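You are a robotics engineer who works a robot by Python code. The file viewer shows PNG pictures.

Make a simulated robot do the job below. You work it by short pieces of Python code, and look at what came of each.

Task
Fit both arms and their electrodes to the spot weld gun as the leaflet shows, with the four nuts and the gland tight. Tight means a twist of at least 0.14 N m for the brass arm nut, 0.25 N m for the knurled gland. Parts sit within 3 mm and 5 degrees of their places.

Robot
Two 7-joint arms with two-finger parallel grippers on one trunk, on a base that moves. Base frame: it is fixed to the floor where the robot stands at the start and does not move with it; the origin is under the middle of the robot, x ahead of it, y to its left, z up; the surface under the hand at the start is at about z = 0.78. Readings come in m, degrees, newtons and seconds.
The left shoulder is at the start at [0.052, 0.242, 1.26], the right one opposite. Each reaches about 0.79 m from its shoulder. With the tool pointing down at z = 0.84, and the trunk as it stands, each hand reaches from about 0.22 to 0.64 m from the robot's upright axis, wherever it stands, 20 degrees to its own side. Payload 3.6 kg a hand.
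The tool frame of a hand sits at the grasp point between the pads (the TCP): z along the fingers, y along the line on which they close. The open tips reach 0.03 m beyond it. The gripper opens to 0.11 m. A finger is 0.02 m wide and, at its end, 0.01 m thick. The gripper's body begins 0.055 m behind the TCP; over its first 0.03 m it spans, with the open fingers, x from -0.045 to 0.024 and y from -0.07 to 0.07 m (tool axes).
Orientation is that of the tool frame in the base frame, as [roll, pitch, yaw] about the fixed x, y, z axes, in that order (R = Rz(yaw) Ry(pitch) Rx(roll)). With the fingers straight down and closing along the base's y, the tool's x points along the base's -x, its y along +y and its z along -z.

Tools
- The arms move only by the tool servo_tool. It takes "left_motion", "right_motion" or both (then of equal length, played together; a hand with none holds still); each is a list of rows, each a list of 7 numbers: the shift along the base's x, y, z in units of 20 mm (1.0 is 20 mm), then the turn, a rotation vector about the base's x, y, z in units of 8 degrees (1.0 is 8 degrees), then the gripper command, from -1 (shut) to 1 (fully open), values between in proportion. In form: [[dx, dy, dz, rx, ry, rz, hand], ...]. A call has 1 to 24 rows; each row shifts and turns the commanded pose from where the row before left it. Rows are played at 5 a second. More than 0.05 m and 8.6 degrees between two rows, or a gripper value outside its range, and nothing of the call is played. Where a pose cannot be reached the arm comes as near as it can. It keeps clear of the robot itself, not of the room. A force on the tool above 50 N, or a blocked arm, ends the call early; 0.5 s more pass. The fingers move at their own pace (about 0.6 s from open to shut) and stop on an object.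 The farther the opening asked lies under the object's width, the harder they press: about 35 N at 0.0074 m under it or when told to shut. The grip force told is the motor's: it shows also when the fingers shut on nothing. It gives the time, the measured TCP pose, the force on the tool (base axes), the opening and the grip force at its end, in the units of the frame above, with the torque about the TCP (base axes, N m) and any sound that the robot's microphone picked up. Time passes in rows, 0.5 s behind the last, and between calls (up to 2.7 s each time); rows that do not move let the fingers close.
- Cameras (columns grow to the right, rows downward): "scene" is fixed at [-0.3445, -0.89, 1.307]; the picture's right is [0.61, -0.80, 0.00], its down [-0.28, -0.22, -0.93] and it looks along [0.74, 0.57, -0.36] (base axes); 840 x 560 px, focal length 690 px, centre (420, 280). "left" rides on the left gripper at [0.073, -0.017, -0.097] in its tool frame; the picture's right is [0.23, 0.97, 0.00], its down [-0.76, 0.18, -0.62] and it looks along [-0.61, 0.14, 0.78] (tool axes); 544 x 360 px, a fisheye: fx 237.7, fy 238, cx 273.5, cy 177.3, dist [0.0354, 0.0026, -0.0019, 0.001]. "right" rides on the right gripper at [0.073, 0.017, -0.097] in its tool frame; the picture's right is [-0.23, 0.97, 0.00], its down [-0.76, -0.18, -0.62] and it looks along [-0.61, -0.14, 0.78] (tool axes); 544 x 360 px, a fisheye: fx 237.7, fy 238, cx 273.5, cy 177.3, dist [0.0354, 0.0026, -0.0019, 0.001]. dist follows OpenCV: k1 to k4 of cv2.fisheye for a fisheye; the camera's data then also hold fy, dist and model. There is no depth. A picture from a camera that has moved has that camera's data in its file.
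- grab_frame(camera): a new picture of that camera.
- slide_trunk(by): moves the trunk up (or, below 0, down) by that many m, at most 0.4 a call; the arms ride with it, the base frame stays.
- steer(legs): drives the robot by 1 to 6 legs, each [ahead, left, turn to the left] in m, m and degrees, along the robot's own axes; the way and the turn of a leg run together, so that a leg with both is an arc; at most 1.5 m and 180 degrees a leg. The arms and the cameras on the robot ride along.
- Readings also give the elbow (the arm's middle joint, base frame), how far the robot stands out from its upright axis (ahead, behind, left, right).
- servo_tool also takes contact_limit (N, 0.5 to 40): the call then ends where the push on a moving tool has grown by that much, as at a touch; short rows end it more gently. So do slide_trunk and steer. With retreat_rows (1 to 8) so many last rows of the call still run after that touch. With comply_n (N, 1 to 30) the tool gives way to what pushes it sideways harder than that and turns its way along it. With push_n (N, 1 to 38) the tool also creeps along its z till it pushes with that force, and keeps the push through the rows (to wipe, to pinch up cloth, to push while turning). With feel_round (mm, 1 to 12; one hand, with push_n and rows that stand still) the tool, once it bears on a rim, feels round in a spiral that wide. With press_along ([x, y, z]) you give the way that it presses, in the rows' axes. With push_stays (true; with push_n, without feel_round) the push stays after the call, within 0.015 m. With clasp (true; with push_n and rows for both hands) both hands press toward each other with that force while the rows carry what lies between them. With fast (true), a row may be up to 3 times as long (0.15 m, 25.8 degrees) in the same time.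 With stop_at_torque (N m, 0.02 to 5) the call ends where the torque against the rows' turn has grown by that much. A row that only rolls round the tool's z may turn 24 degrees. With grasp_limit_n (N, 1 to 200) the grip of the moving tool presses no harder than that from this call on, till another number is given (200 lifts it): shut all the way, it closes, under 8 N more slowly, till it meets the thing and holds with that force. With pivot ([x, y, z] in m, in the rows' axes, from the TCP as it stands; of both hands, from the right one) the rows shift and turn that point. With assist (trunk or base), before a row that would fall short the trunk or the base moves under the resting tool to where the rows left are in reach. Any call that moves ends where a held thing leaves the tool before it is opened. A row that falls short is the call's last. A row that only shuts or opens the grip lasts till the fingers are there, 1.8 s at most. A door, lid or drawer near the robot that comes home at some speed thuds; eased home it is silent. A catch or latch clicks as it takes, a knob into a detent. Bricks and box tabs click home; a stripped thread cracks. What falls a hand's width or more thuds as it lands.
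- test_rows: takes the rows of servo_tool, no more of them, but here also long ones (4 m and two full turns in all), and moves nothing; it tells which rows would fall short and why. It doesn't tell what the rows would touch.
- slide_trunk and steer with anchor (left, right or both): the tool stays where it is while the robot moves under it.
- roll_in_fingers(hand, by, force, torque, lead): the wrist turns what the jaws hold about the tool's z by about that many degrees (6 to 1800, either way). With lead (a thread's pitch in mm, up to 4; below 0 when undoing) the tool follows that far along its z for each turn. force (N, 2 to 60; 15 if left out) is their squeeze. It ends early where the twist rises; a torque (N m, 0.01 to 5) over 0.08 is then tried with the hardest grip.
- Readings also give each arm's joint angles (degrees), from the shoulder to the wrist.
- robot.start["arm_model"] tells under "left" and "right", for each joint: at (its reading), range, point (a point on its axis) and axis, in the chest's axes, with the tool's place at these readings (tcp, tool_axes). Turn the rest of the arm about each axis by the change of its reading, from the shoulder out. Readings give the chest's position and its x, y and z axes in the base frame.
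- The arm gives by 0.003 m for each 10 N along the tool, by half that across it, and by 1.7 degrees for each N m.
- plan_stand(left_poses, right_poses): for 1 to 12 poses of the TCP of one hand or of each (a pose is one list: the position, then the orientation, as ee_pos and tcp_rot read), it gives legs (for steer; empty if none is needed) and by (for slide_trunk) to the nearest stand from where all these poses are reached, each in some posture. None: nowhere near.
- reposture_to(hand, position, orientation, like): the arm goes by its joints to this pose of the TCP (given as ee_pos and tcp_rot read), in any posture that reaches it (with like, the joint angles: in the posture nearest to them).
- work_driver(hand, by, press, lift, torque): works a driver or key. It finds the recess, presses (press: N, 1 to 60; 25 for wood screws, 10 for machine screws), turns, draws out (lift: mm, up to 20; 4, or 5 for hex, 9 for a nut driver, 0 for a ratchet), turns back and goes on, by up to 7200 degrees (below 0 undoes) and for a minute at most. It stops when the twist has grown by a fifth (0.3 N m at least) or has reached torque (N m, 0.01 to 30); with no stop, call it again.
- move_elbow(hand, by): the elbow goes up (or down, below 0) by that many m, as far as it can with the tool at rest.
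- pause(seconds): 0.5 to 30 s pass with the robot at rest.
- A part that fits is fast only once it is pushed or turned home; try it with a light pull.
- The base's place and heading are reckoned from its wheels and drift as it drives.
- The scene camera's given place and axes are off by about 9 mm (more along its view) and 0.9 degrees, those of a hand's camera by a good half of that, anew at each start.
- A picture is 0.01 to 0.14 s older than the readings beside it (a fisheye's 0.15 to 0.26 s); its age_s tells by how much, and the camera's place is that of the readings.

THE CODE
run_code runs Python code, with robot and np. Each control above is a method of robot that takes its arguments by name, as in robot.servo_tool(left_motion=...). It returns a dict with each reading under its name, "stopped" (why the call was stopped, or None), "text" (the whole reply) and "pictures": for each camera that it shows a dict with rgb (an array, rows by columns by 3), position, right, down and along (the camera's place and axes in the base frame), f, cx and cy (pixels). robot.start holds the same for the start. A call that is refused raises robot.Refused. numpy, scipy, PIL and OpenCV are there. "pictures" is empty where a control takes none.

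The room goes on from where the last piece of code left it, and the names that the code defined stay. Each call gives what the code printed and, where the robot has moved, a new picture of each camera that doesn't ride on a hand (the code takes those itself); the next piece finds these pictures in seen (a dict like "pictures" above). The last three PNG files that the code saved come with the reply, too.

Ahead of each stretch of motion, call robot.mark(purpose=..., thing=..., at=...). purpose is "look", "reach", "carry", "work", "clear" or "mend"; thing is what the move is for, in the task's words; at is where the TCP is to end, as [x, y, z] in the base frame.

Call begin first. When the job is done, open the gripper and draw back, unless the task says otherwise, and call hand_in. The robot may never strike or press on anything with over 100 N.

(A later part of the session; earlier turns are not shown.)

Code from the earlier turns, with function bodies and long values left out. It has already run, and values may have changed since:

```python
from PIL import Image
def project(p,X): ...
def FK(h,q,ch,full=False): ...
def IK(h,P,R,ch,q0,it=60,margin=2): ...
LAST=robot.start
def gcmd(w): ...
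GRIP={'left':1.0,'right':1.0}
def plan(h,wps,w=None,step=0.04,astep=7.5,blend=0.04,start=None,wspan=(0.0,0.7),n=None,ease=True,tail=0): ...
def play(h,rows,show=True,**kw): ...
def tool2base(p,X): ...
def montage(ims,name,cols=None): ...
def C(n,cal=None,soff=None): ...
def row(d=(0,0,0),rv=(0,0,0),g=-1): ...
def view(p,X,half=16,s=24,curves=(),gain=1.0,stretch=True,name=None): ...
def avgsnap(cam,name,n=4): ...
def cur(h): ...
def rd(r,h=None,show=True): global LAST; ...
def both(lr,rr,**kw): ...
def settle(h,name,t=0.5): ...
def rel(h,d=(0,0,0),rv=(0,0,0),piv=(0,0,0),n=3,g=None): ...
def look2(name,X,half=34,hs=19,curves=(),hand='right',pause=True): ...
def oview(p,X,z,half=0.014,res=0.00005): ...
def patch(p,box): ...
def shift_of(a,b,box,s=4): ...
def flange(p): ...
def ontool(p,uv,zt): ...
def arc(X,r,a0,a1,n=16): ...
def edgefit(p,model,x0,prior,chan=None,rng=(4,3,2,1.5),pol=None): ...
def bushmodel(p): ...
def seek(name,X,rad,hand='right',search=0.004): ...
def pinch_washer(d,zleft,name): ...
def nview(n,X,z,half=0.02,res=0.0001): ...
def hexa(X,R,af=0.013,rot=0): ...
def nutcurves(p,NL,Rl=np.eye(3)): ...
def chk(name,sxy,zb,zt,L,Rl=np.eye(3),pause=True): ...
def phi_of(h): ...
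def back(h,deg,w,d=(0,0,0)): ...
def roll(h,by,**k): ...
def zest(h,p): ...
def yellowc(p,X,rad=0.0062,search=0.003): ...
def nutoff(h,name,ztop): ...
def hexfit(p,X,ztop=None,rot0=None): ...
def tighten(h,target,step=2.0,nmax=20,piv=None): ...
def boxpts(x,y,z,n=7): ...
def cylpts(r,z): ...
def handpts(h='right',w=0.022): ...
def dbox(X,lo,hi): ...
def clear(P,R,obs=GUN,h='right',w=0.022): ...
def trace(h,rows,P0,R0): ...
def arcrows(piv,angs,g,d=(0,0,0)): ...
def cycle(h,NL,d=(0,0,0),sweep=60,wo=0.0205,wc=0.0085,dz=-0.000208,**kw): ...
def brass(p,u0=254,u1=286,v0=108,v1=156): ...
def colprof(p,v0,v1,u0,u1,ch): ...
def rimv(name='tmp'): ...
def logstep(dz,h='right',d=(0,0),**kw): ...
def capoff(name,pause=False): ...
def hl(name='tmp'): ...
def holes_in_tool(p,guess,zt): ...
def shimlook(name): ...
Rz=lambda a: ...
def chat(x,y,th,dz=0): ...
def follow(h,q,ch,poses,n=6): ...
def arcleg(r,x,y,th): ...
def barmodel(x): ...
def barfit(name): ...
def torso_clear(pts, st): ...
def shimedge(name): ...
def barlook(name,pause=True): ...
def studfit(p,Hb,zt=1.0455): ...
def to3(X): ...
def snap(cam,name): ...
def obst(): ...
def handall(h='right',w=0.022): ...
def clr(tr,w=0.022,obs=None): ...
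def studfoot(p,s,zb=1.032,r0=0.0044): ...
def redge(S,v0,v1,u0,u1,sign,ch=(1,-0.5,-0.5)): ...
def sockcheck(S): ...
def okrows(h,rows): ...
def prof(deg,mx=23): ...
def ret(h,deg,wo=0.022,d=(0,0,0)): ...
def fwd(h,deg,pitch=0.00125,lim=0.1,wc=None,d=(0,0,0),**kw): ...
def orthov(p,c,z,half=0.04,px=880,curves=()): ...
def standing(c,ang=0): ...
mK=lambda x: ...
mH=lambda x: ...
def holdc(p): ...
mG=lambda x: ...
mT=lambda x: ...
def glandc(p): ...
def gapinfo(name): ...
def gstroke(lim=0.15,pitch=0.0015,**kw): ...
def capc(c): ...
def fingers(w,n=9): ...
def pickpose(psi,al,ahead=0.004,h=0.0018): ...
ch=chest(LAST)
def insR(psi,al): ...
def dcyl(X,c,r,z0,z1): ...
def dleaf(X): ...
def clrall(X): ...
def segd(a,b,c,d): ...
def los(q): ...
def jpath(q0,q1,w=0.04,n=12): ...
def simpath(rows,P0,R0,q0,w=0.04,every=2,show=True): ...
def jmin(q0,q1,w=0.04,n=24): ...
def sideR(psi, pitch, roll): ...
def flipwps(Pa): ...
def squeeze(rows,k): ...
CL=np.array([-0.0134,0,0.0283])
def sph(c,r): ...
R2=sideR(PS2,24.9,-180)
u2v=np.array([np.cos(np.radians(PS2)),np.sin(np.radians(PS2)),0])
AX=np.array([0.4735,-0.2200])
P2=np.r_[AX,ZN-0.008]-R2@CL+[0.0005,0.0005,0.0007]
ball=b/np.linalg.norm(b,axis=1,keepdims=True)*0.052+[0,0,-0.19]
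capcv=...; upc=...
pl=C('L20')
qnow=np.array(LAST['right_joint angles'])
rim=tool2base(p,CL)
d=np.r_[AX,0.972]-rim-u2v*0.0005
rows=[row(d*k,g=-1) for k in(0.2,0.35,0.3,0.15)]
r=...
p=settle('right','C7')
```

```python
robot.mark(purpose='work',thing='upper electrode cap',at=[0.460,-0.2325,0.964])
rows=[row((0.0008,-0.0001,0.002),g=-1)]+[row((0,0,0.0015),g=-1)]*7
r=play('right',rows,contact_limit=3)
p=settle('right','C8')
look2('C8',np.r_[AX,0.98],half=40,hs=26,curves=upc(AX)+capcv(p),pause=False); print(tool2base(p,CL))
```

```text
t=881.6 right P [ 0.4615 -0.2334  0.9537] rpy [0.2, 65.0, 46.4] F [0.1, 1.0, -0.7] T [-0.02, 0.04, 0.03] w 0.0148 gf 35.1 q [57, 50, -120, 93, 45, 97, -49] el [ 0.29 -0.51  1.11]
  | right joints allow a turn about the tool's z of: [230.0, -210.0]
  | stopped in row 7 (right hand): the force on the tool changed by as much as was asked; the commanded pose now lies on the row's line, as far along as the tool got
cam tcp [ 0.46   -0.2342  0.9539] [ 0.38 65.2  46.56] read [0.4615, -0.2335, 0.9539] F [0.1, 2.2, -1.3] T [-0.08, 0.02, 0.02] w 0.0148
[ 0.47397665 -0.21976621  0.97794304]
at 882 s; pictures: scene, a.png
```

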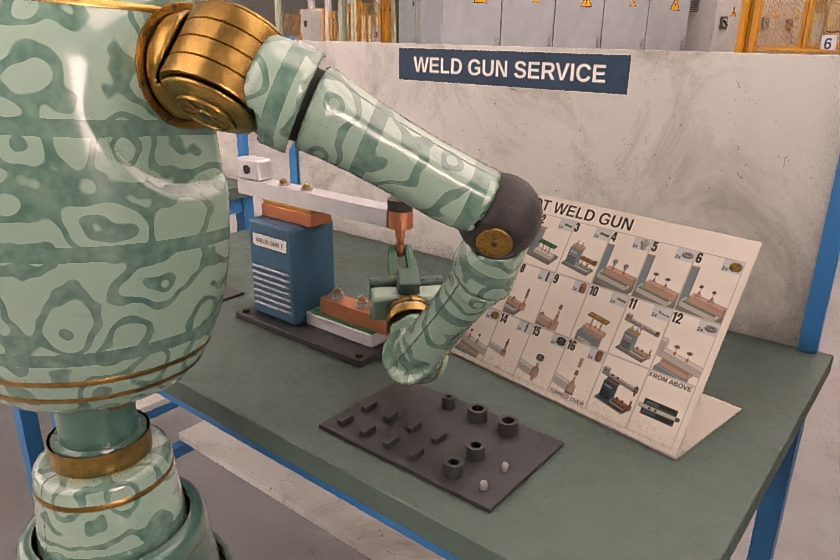

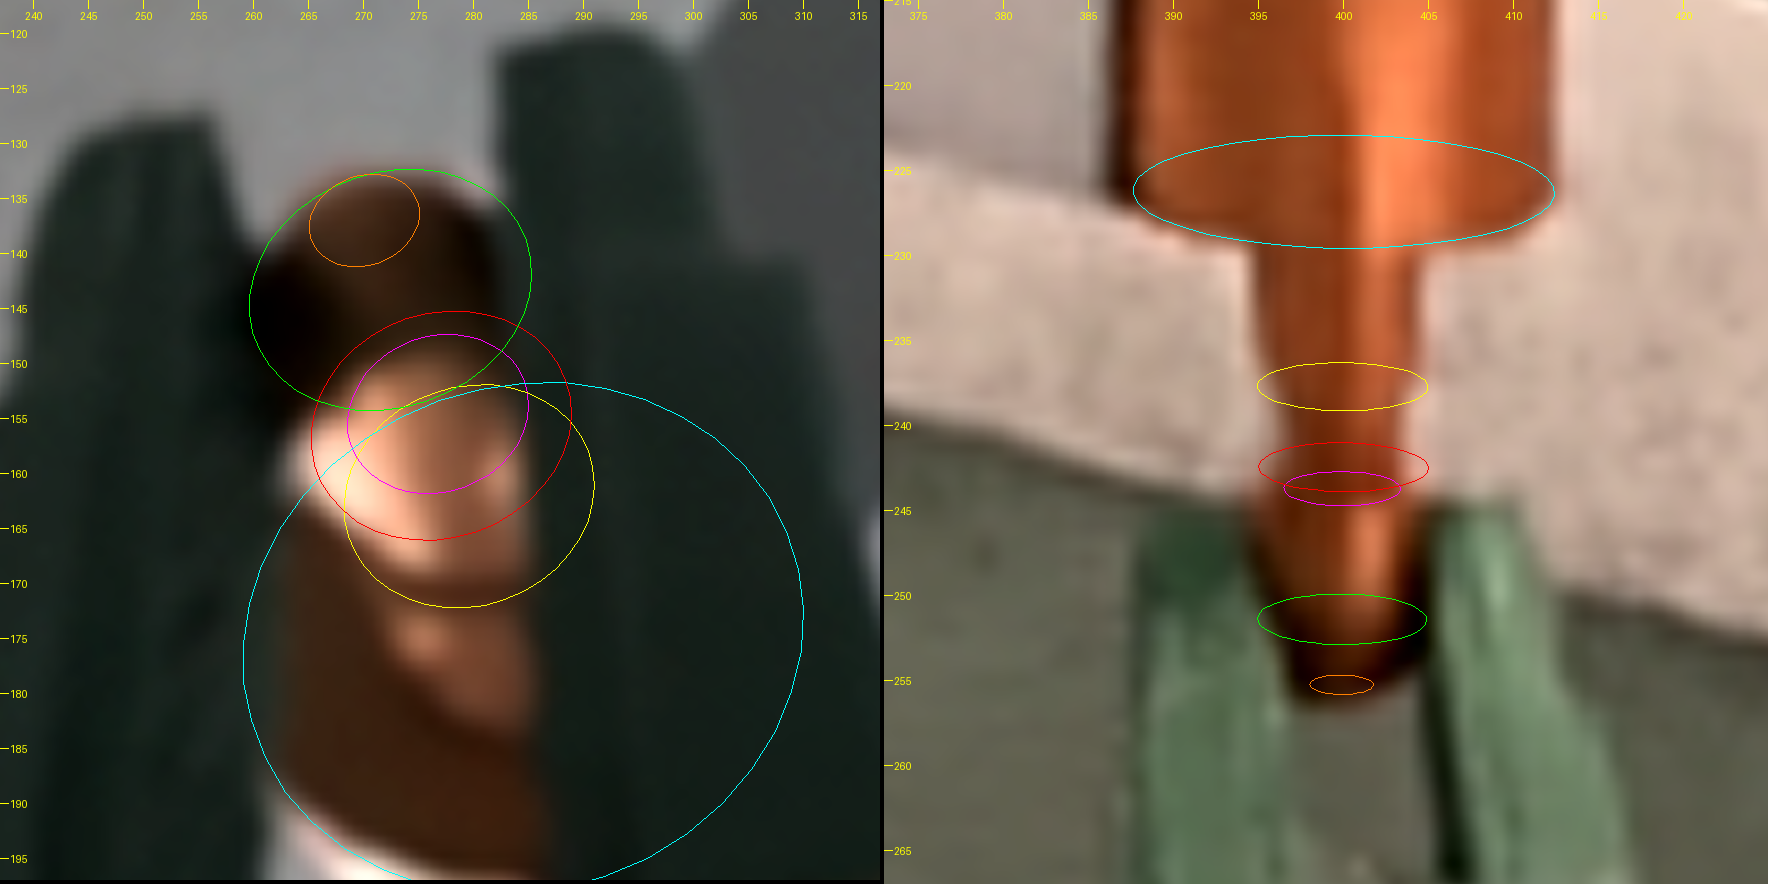

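```python
def upstep(dz=0.001,k=0.00015):
    F=np.array(LAST['right_force']); dxy=np.clip(F[:2]*k,-0.0005,0.0005)*(np.abs(F[:2])>1.2)
    r=play('right',[row((dxy[0],dxy[1],dz),g=-1)],show=False)
    print('d',(dxy*1000).round(1),dz*1000,'P',r['right_ee_pos'],'F',r['right_force'],'T',r['right_wrist_torque'],'w',r['right_grip_width'],[l for l in r['text'].split('\n') if 'sound' in l or 'stopped' in l]); return r
for i in range(4):
    r=upstep()
    if r['right_force'][2]<-9: break
avgsnap('right','C9'); p=C('C9')
look2('C9',np.r_[AX,0.98],half=40,hs=26,curves=upc(AX)+capcv(p),pause=False); print(tool2base(p,CL))
```

```text
d [0.  0.3] 1.0 P [0.4608, -0.233, 0.9557] F [1.6, 1.4, -2.4] T [-0.1, 0.08, 0.01] w 0.0148 []
d [0.2 0.2] 1.0 P [0.4611, -0.2322, 0.9568] F [1.2, 1.7, -4.2] T [-0.11, 0.12, -0.01] w 0.0148 []
d [0.  0.3] 1.0 P [0.4611, -0.2321, 0.957] F [-0.6, 0.4, -3.3] T [-0.09, 0.05, 0.01] w 0.0148 []
d [-0.  0.] 1.0 P [0.4612, -0.2321, 0.9573] F [-0.3, 0.9, -5.2] T [-0.11, 0.05, 0.0] w 0.0148 []
cam tcp [ 0.4599 -0.2348  0.9558] [ 0.49 65.25 46.69] read [0.4612, -0.2321, 0.9573] F [-0.3, 0.9, -5.2] T [-0.11, 0.05, 0.0] w 0.0148
[ 0.47382716 -0.2203148   0.97984957]
at 884 s; pictures: scene, a.png
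```

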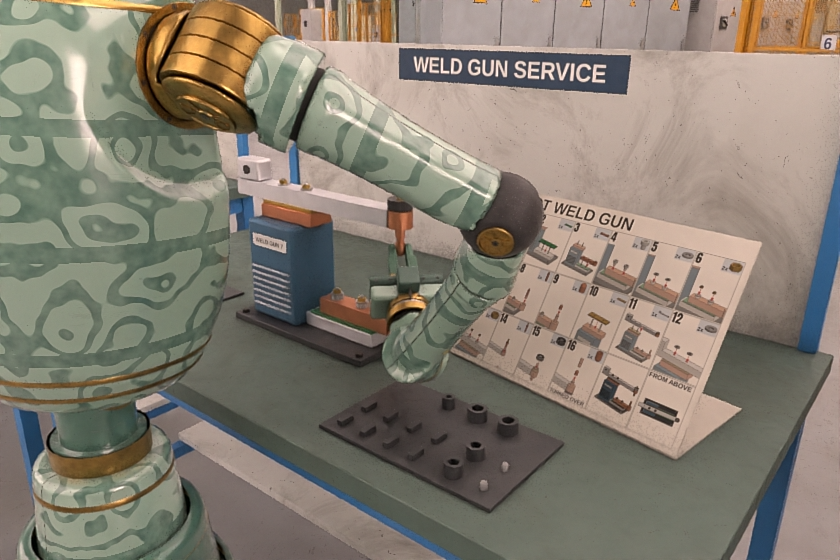

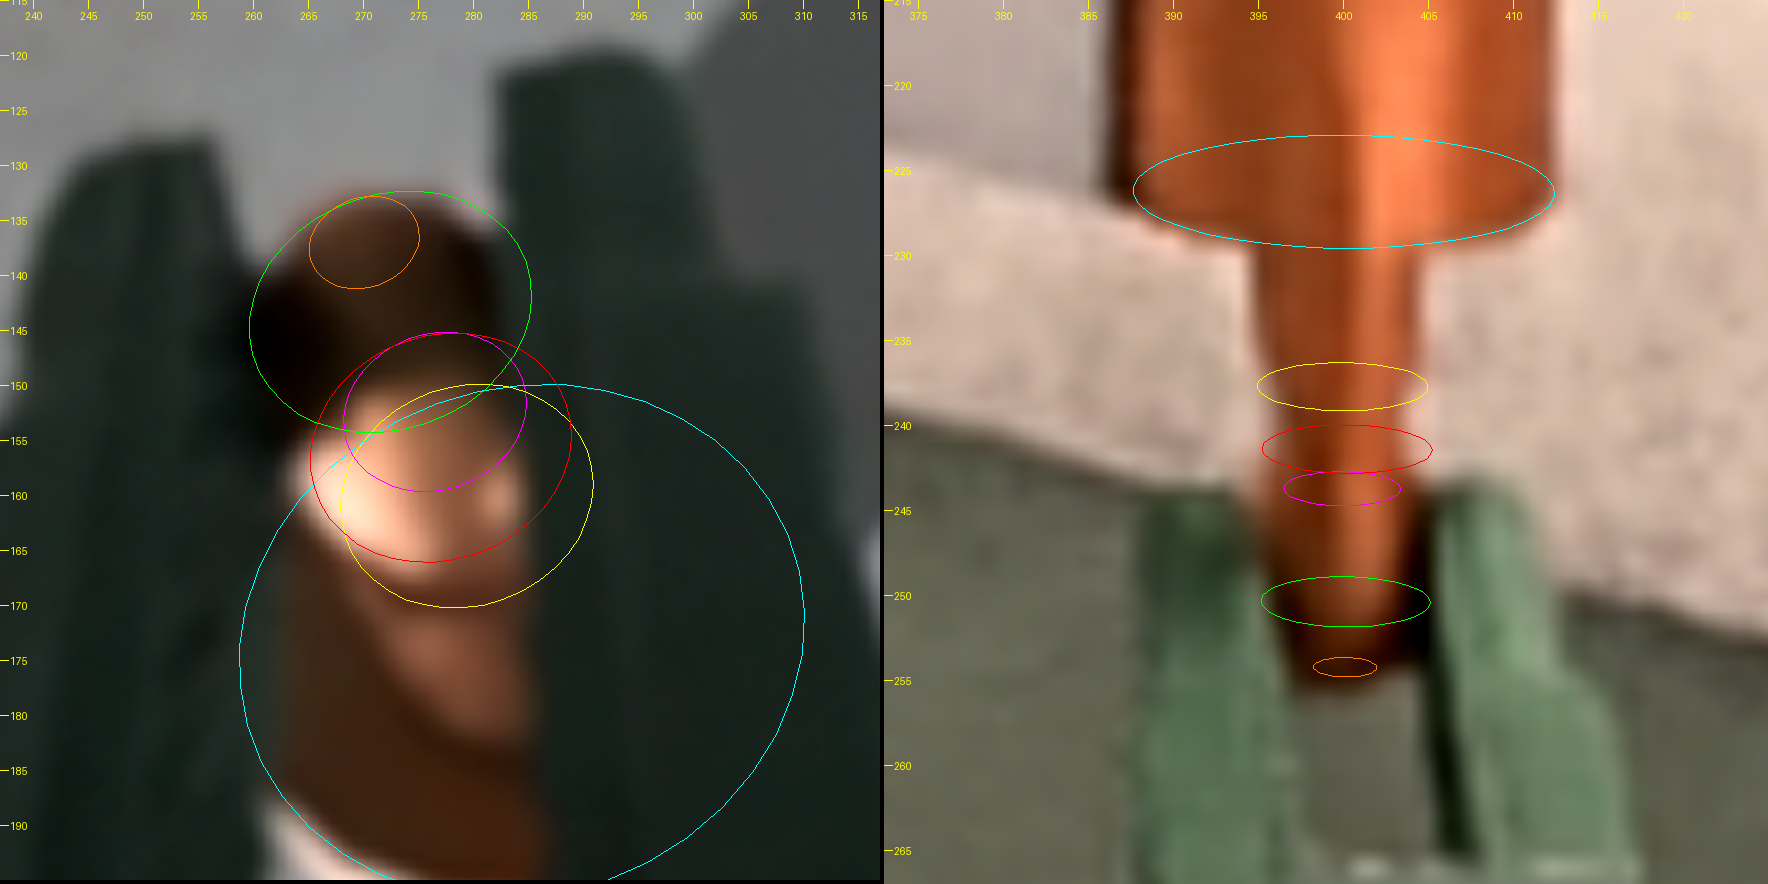

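```python
def edge_row(S,c0,c1,r0,r1):
    a=S['rgb'].astype(float)[r0:r1,c0:c1].mean((1,2)); d=np.abs(np.diff(a)); k=d.argmax(); w=d[max(k-1,0):k+2]; return round(float(r0+1+(w*np.arange(max(k-1,0),max(k-1,0)+len(w))).sum()/w.sum()),2)
def watch():
    avgsnap('scene','SW',n=2); S=C('SW'); avgsnap('right','RW',n=2); q=C('RW')
    print('    socket edge',edge_row(S,406,409,224,235),'cap dome in hand',edge_row(q,269,276,126,140))
watch()
for i in range(9):
    r=upstep(0.0012); watch()
    if r['right_force'][2]<-19.5 or r['stopped']: break
avgsnap('right','C10'); p=C('C10')
look2('C10',np.r_[AX,0.98],half=40,hs=26,curves=upc(AX)+capcv(p),pause=False); print(tool2base(p,CL))
```

```text
socket edge 230.08 cap dome in hand 133.87
d [-0.  0.] 1.2 P [0.4608, -0.2335, 0.9585] F [-1.5, 1.6, -9.0] T [-0.18, 0.05, 0.07] w 0.0148 []
    socket edge 229.93 cap dome in hand 133.87
d [-0.2  0.2] 1.2 P [0.4607, -0.2345, 0.9594] F [-0.9, 2.8, -12.8] T [-0.2, 0.12, 0.08] w 0.0148 []
    socket edge 229.91 cap dome in hand 133.87
d [-0.   0.4] 1.2 P [0.4607, -0.2344, 0.9597] F [-2.2, -0.5, -12.5] T [-0.15, 0.12, 0.03] w 0.0148 []
    socket edge 229.85 cap dome in hand 133.87
d [-0.3 -0. ] 1.2 P [0.4609, -0.2334, 0.961] F [-0.2, 0.4, -16.7] T [-0.19, 0.24, 0.05] w 0.0148 []
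    socket edge 229.89 cap dome in hand 133.87
d [-0.  0.] 1.2 P [0.4605, -0.2332, 0.962] F [0.0, -0.9, -12.5] T [-0.17, 0.19, -0.02] w 0.0148 []
    socket edge 229.91 cap dome in hand 133.86
d [ 0. -0.] 1.2 P [0.4605, -0.2332, 0.962] F [0.1, -0.8, -11.7] T [-0.12, 0.17, -0.03] w 0.0148 []
    socket edge 229.93 cap dome in hand 133.91
d [ 0. -0.] 1.2 P [0.4606, -0.2339, 0.9639] F [1.0, 0.1, -13.3] T [-0.14, 0.14, -0.03] w 0.0148 []
    socket edge 229.9 cap dome in hand 133.85
d [0. 0.] 1.2 P [0.4606, -0.234, 0.9639] F [0.2, 0.4, -17.4] T [-0.26, 0.23, -0.03] w 0.0148 []
    socket edge 229.89 cap dome in hand 133.87
d [0. 0.] 1.2 P [0.4606, -0.234, 0.964] F [1.4, 1.3, -21.5] T [-0.27, 0.25, 0.0] w 0.0149 []
    socket edge 229.88 cap dome in hand 133.86
cam tcp [ 0.4597 -0.2346  0.9637] [ 0.51 65.82 46.56] read [0.4606, -0.234, 0.964] F [1.4, 1.3, -21.5] T [-0.27, 0.25, 0.0] w 0.0149
[ 0.47384098 -0.21997623  0.98747972]
at 888 s; pictures: scene, a.png
```

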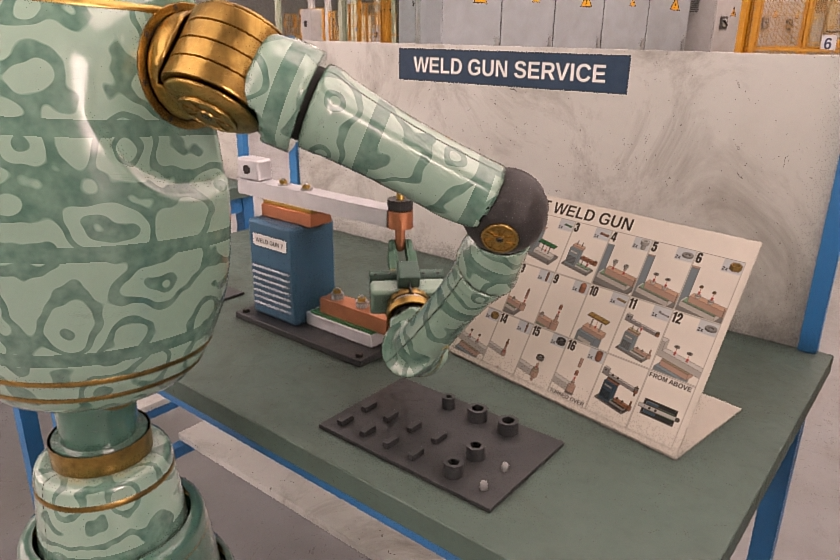

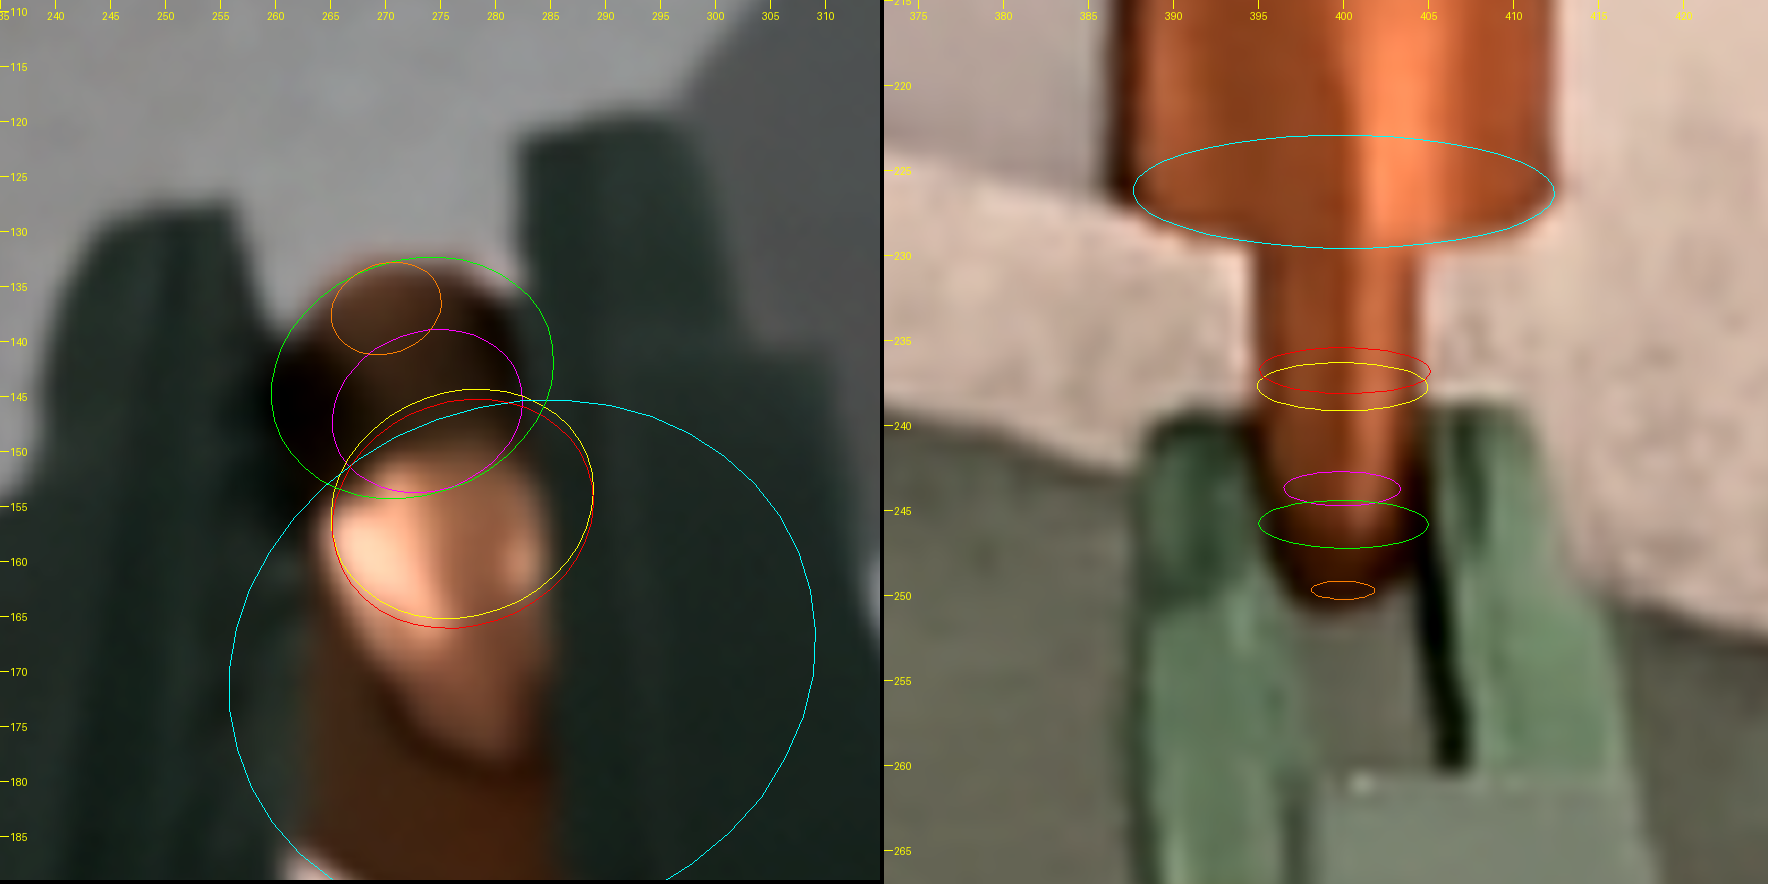

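```python
def dn(dz):
    r=play('right',[row((0,0,dz),g=-1)],show=False); print('dz',dz*1000,'P',r['right_ee_pos'],'F',r['right_force'],[l for l in r['text'].split('\n') if 'sound' in l or 'stopped' in l]); return r
r=dn(-0.003)
for i in range(8):
    if r['right_force'][2]>2.8: break
    r=dn(-0.001 if r['right_force'][2]<-4 else -0.0006)
avgsnap('scene','SW'); S=C('SW'); print('dome row',edge_row(S,398,402,247,256))
avgsnap('right','C11'); p=C('C11')
look2('C11',np.r_[AX,0.98],half=40,hs=26,curves=upc(AX),pause=False)
```

```text
dz -3.0 P [0.4607, -0.2339, 0.9639] F [0.8, 0.0, -14.3] []
dz -1.0 P [0.4607, -0.2339, 0.9639] F [-0.4, -0.9, -9.8] []
dz -1.0 P [0.4608, -0.2339, 0.9638] F [0.0, -0.7, -4.4] []
dz -1.0 P [0.4608, -0.2338, 0.9638] F [0.3, -1.9, -2.8] []
dz -0.6 P [0.4608, -0.2338, 0.9638] F [0.8, -2.4, -0.1] []
dz -0.6 P [0.4609, -0.2338, 0.9637] F [-0.7, -1.8, 3.3] []
dome row 251.34
cam tcp [ 0.461  -0.2339  0.9624] [ 0.47 64.88 46.58] read [0.4609, -0.2338, 0.9637] F [-0.7, -1.8, 3.3] T [0.08, -0.04, -0.02] w 0.0148
at 890 s; pictures: scene, a.png
```

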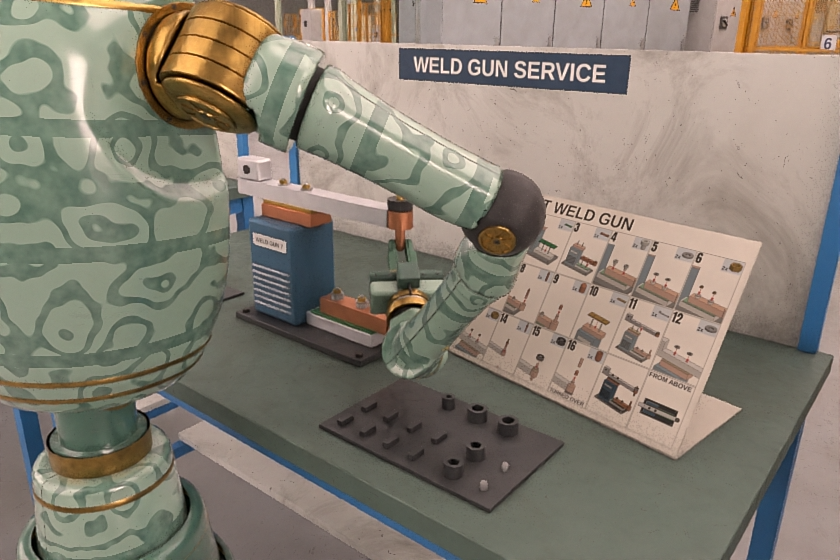

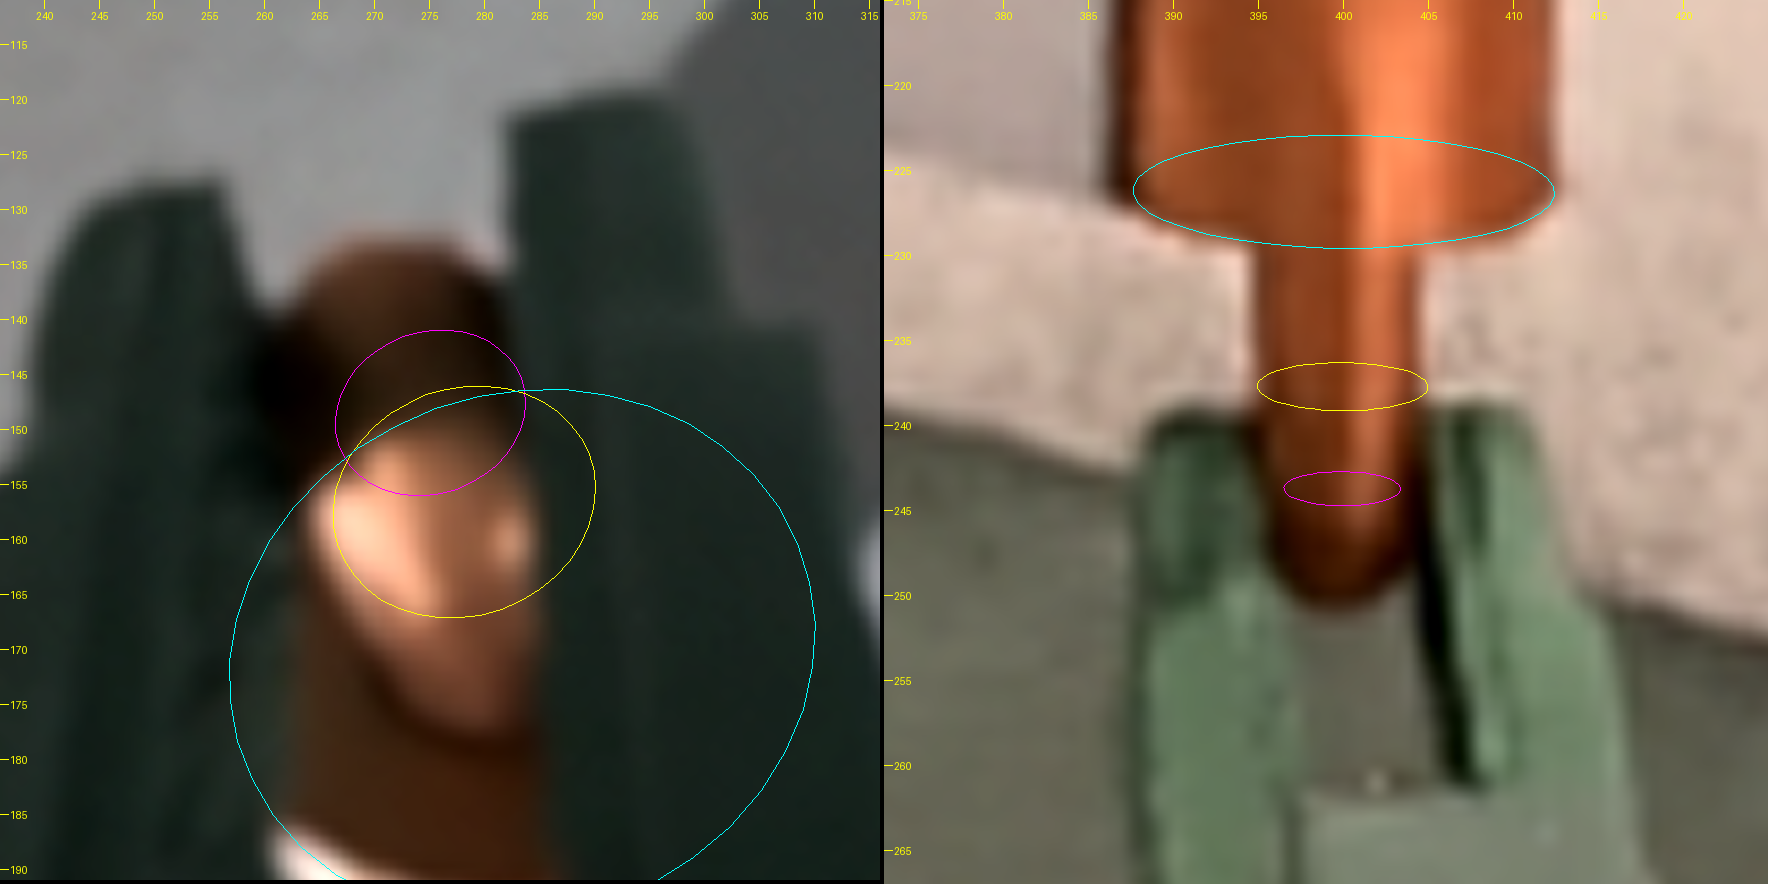

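```python
P0,R0=cur('right'); qnow=np.array(LAST['right_joint angles'])
pre=[row((0,0,0.0006),g=gcmd(0.04)),row(g=gcmd(0.04))]
GRIP['right']=gcmd(0.04)
Pe=np.array([0.35,-0.47,1.01]); Re=sideR(52,5,-165)
rows=plan('right',[(P0-u2v*0.07+[0,0,0.004],R0),(Pe,Re)],start=(P0,R0),w=0.056,wspan=(0.3,0.8),blend=0.03)
GRIP['right']=-1
tr=trace('right',rows,P0,R0); H=handall('right',0.045); H=np.concatenate([H[H[:,2]>-0.16],ball])
print([ (min(c.values()),min(c,key=c.get)) for c in [clrall(H@R.T+P) for P,R in tr]])
q=simpath(rows,P0,R0,qnow,w=0.045,every=3); print(los(q)); print(okrows('right',pre+rows))
```

```text
[(0.018, 'gun'), (0.017, 'gun'), (0.026, 'gun'), (0.041, 'tray'), (0.043, 'tray'), (0.061, 'tray'), (0.066, 'tray'), (0.082, 'tray'), (0.094, 'tray'), (0.1, 'tray')]
0 [ 0.461 -0.234  0.963] q [  58   51 -119   94   45   96  -48] dq 0 e 0.0000 gun 0.018 el [ 0.28 -0.52  1.12]
3 [ 0.411 -0.293  0.969] q [  55   62 -122  100   36  101  -48] dq 6 e 0.0000 tray 0.032 el [ 0.24 -0.56  1.14]
6 [ 0.374 -0.398  0.993] q [  66   84 -131  105   26   91  -19] dq 12 e 0.0000 tray 0.066 el [ 0.17 -0.61  1.22]
9 [ 0.35 -0.47  1.01] q [  69   98 -127  100   12   88    6] dq 4 e 0.0001 tray 0.1 el [ 0.1  -0.62  1.25]
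0.11
TEST 11 every row is in reach
True
at 890 s; pictures: scene
```

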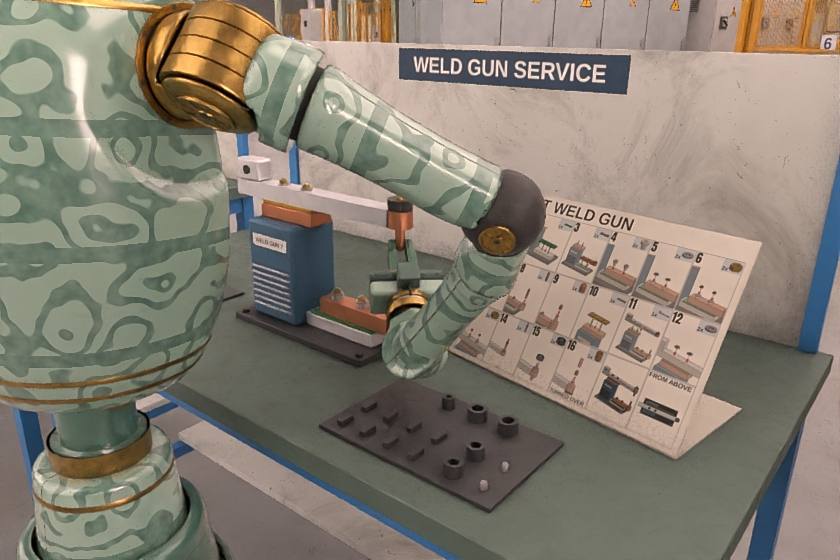

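```python
robot.mark(purpose='clear',thing='upper electrode cap',at=[float(x) for x in Pe])
r=play('right',pre+rows)
avgsnap('scene','SF',n=6); S=C('SF')
Image.fromarray(S['rgb'][145:375,225:435]).resize((1260,1380),Image.LANCZOS).save('a.png')
avgsnap('right','RF'); Image.fromarray(C('RF')['rgb'][::-1,::-1]).resize((1360,900),Image.LANCZOS).save('b.png')
avgsnap('left','LF'); Image.fromarray(C('LF')['rgb']).resize((1088,720),Image.LANCZOS).save('c.png')
print('dome row',edge_row(S,398,402,247,256))
```

```text
t=894.0 right P [ 0.3495 -0.469   1.0082] rpy [70.6, 74.4, 123.4] F [0.2, -0.6, -0.2] T [0.02, -0.01, 0.0] w 0.0558 gf 0.0 q [63, 97, -122, 100, 13, 89, 5] el [ 0.11 -0.62  1.25]
  | right joints allow a turn about the tool's z of: [170.0, -180.0]
dome row 250.91
at 894 s; pictures: scene, a.png, b.png, c.png
```

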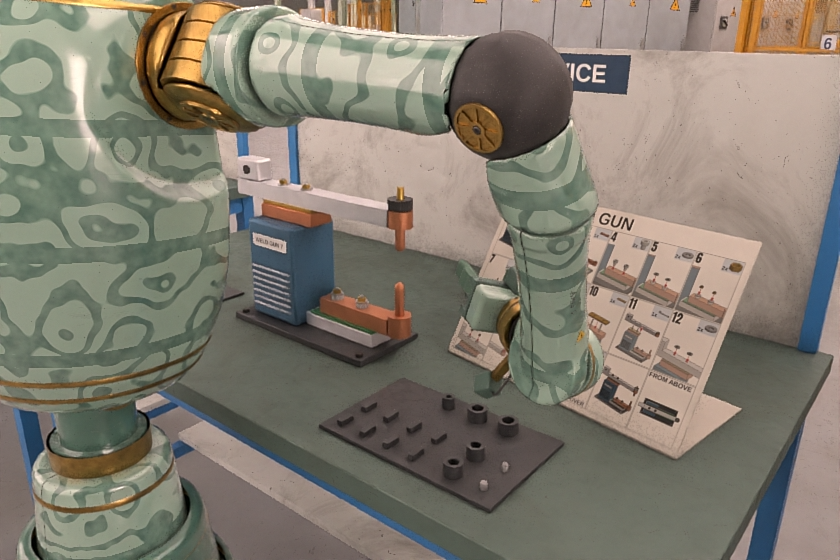

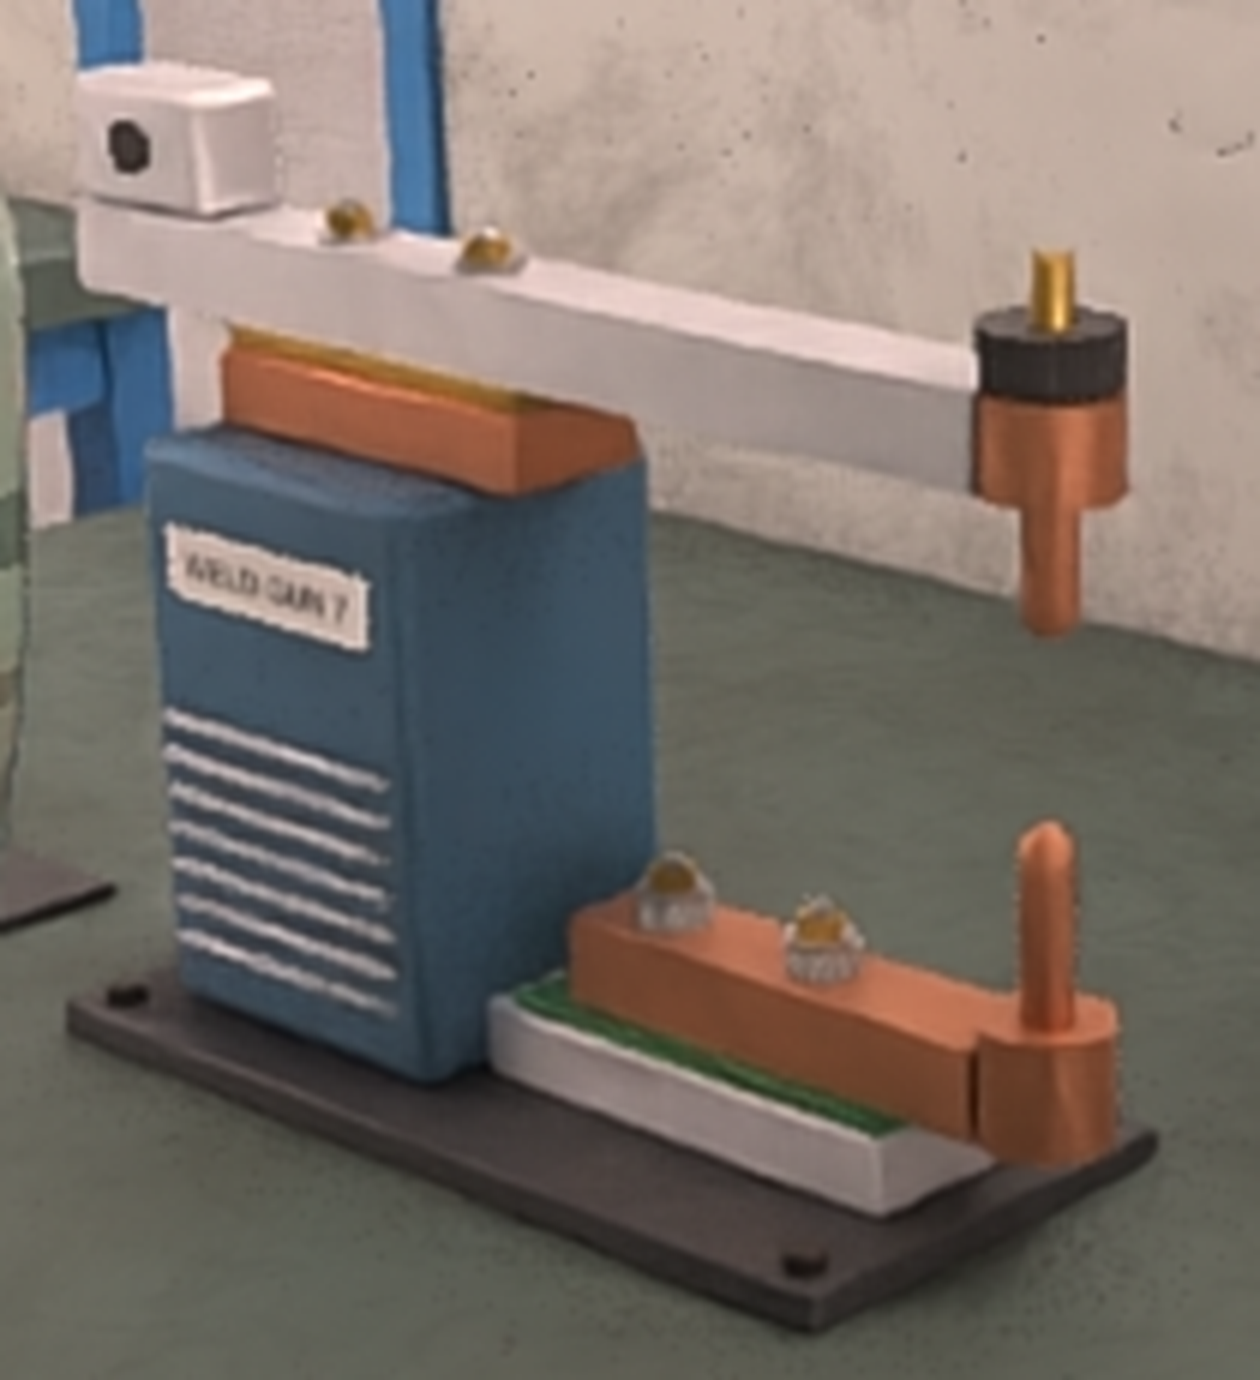

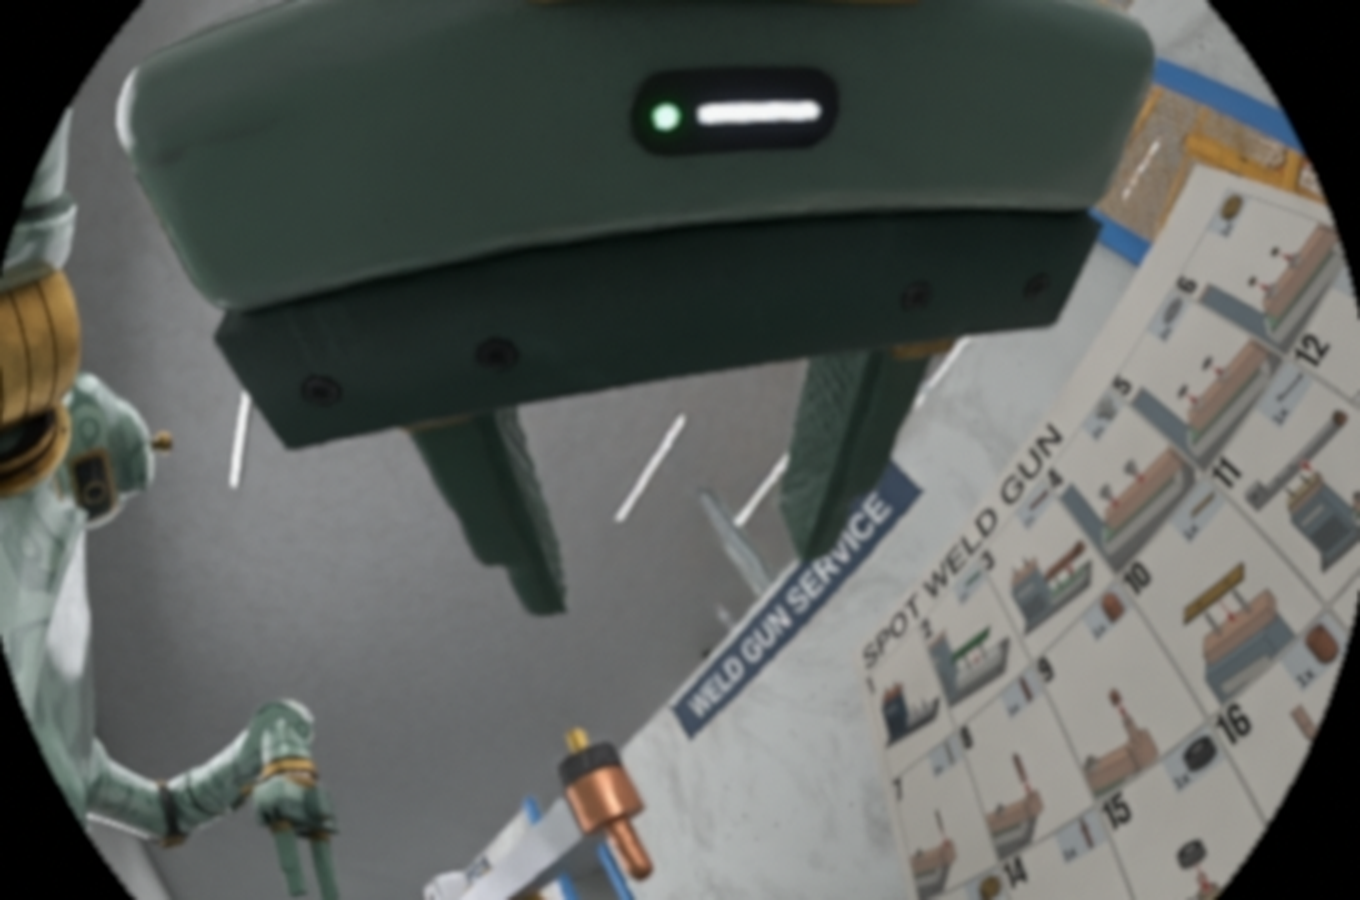

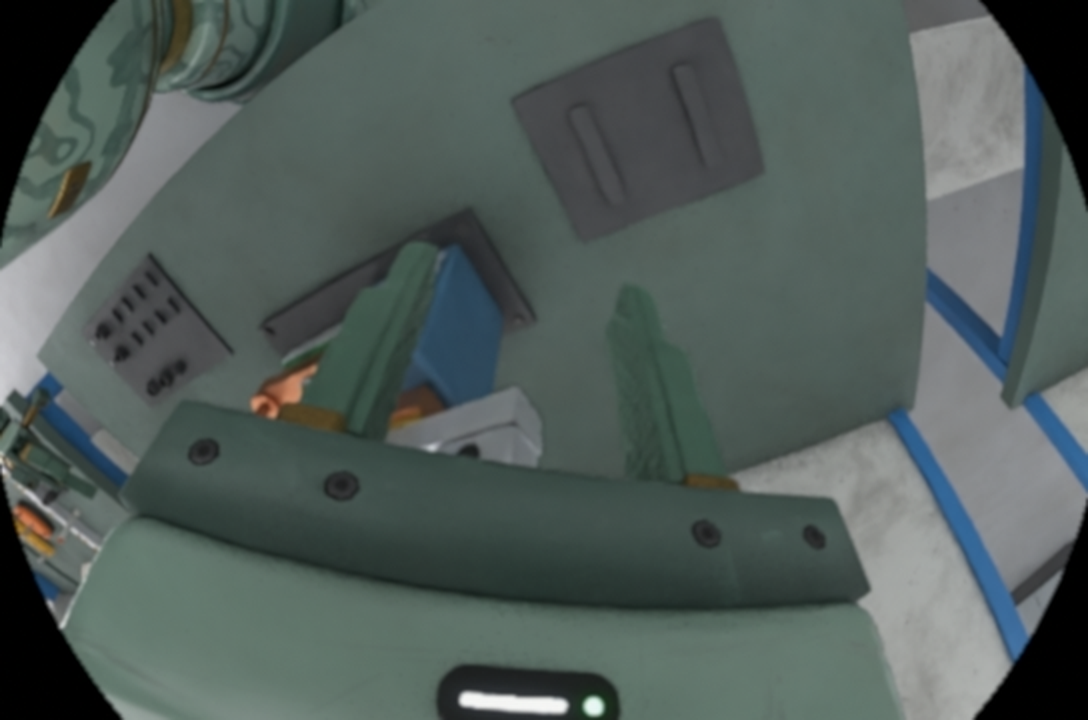

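```python
avgsnap('scene','SF2',n=8); S=C('SF2'); a=S['rgb'].astype(float); red=a[...,0]-a[...,1]
def cen(r0,r1):
    pr=red[r0:r1,390:410].mean(0); pr=np.clip(pr-np.percentile(pr,15),0,None); pr=np.clip(pr/ (0.6*pr.max()),0,1); return 390.5+(pr*np.arange(20)).sum()/pr.sum()
for nm,r0,r1,z in(('upper holder',231,236,0.992),('upper cap',240,246,0.976),('lower cap',287,293,0.897),('shank',300,310,0.874)):
    u=project(S,np.r_[AX,z]); print(nm,round(cen(r0,r1),2),'axis col',u.round(2),'off mm %.1f'%((cen(r0,r1)-u[0])*1.6))
view(S,np.r_[AX,0.955],half=75,s=7,curves=[np.array([np.r_[AX,0.83],np.r_[AX,1.08]])],name='a.png',stretch=False)
print(LAST['text'].split('\n')[-3:])
```

```text
upper holder 400.81 axis col [400.   234.11] off mm 1.3
upper cap 400.6 axis col [399.96 243.74] off mm 1.0
lower cap 399.54 axis col [399.73 289.89] off mm -0.3
shank 399.53 axis col [399.67 302.91] off mm -0.2
['chest position: [0.0595, -0.0703, 1.261]', 'chest axes: [[0.9918, 0.0916, -0.0887], [-0.092, 0.9958, 0.0001], [0.0883, 0.0081, 0.9961]]', 'stops so far: 1, the hardest at 54 N']
at 894 s; pictures: a.png
```

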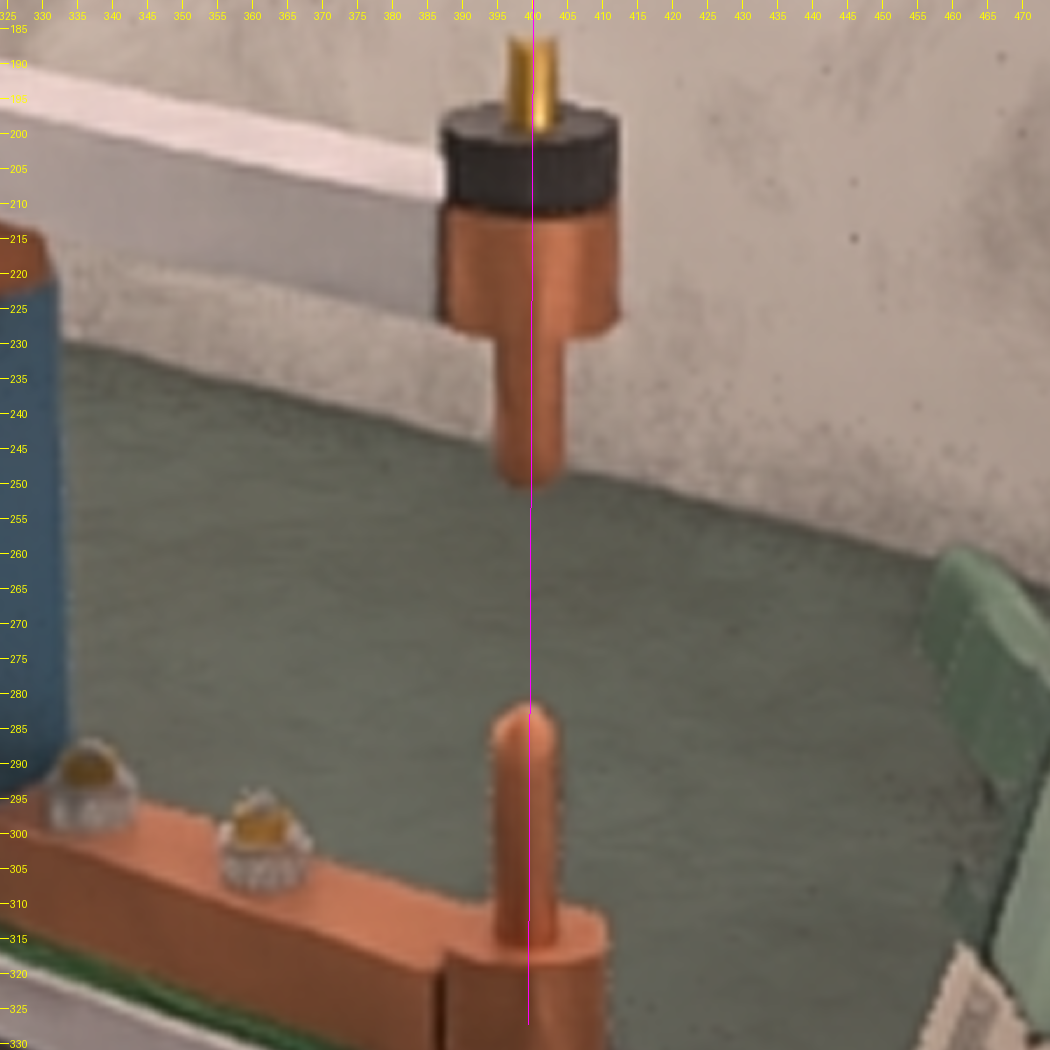

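Request:
hand_in()

```text
Handed in.
```

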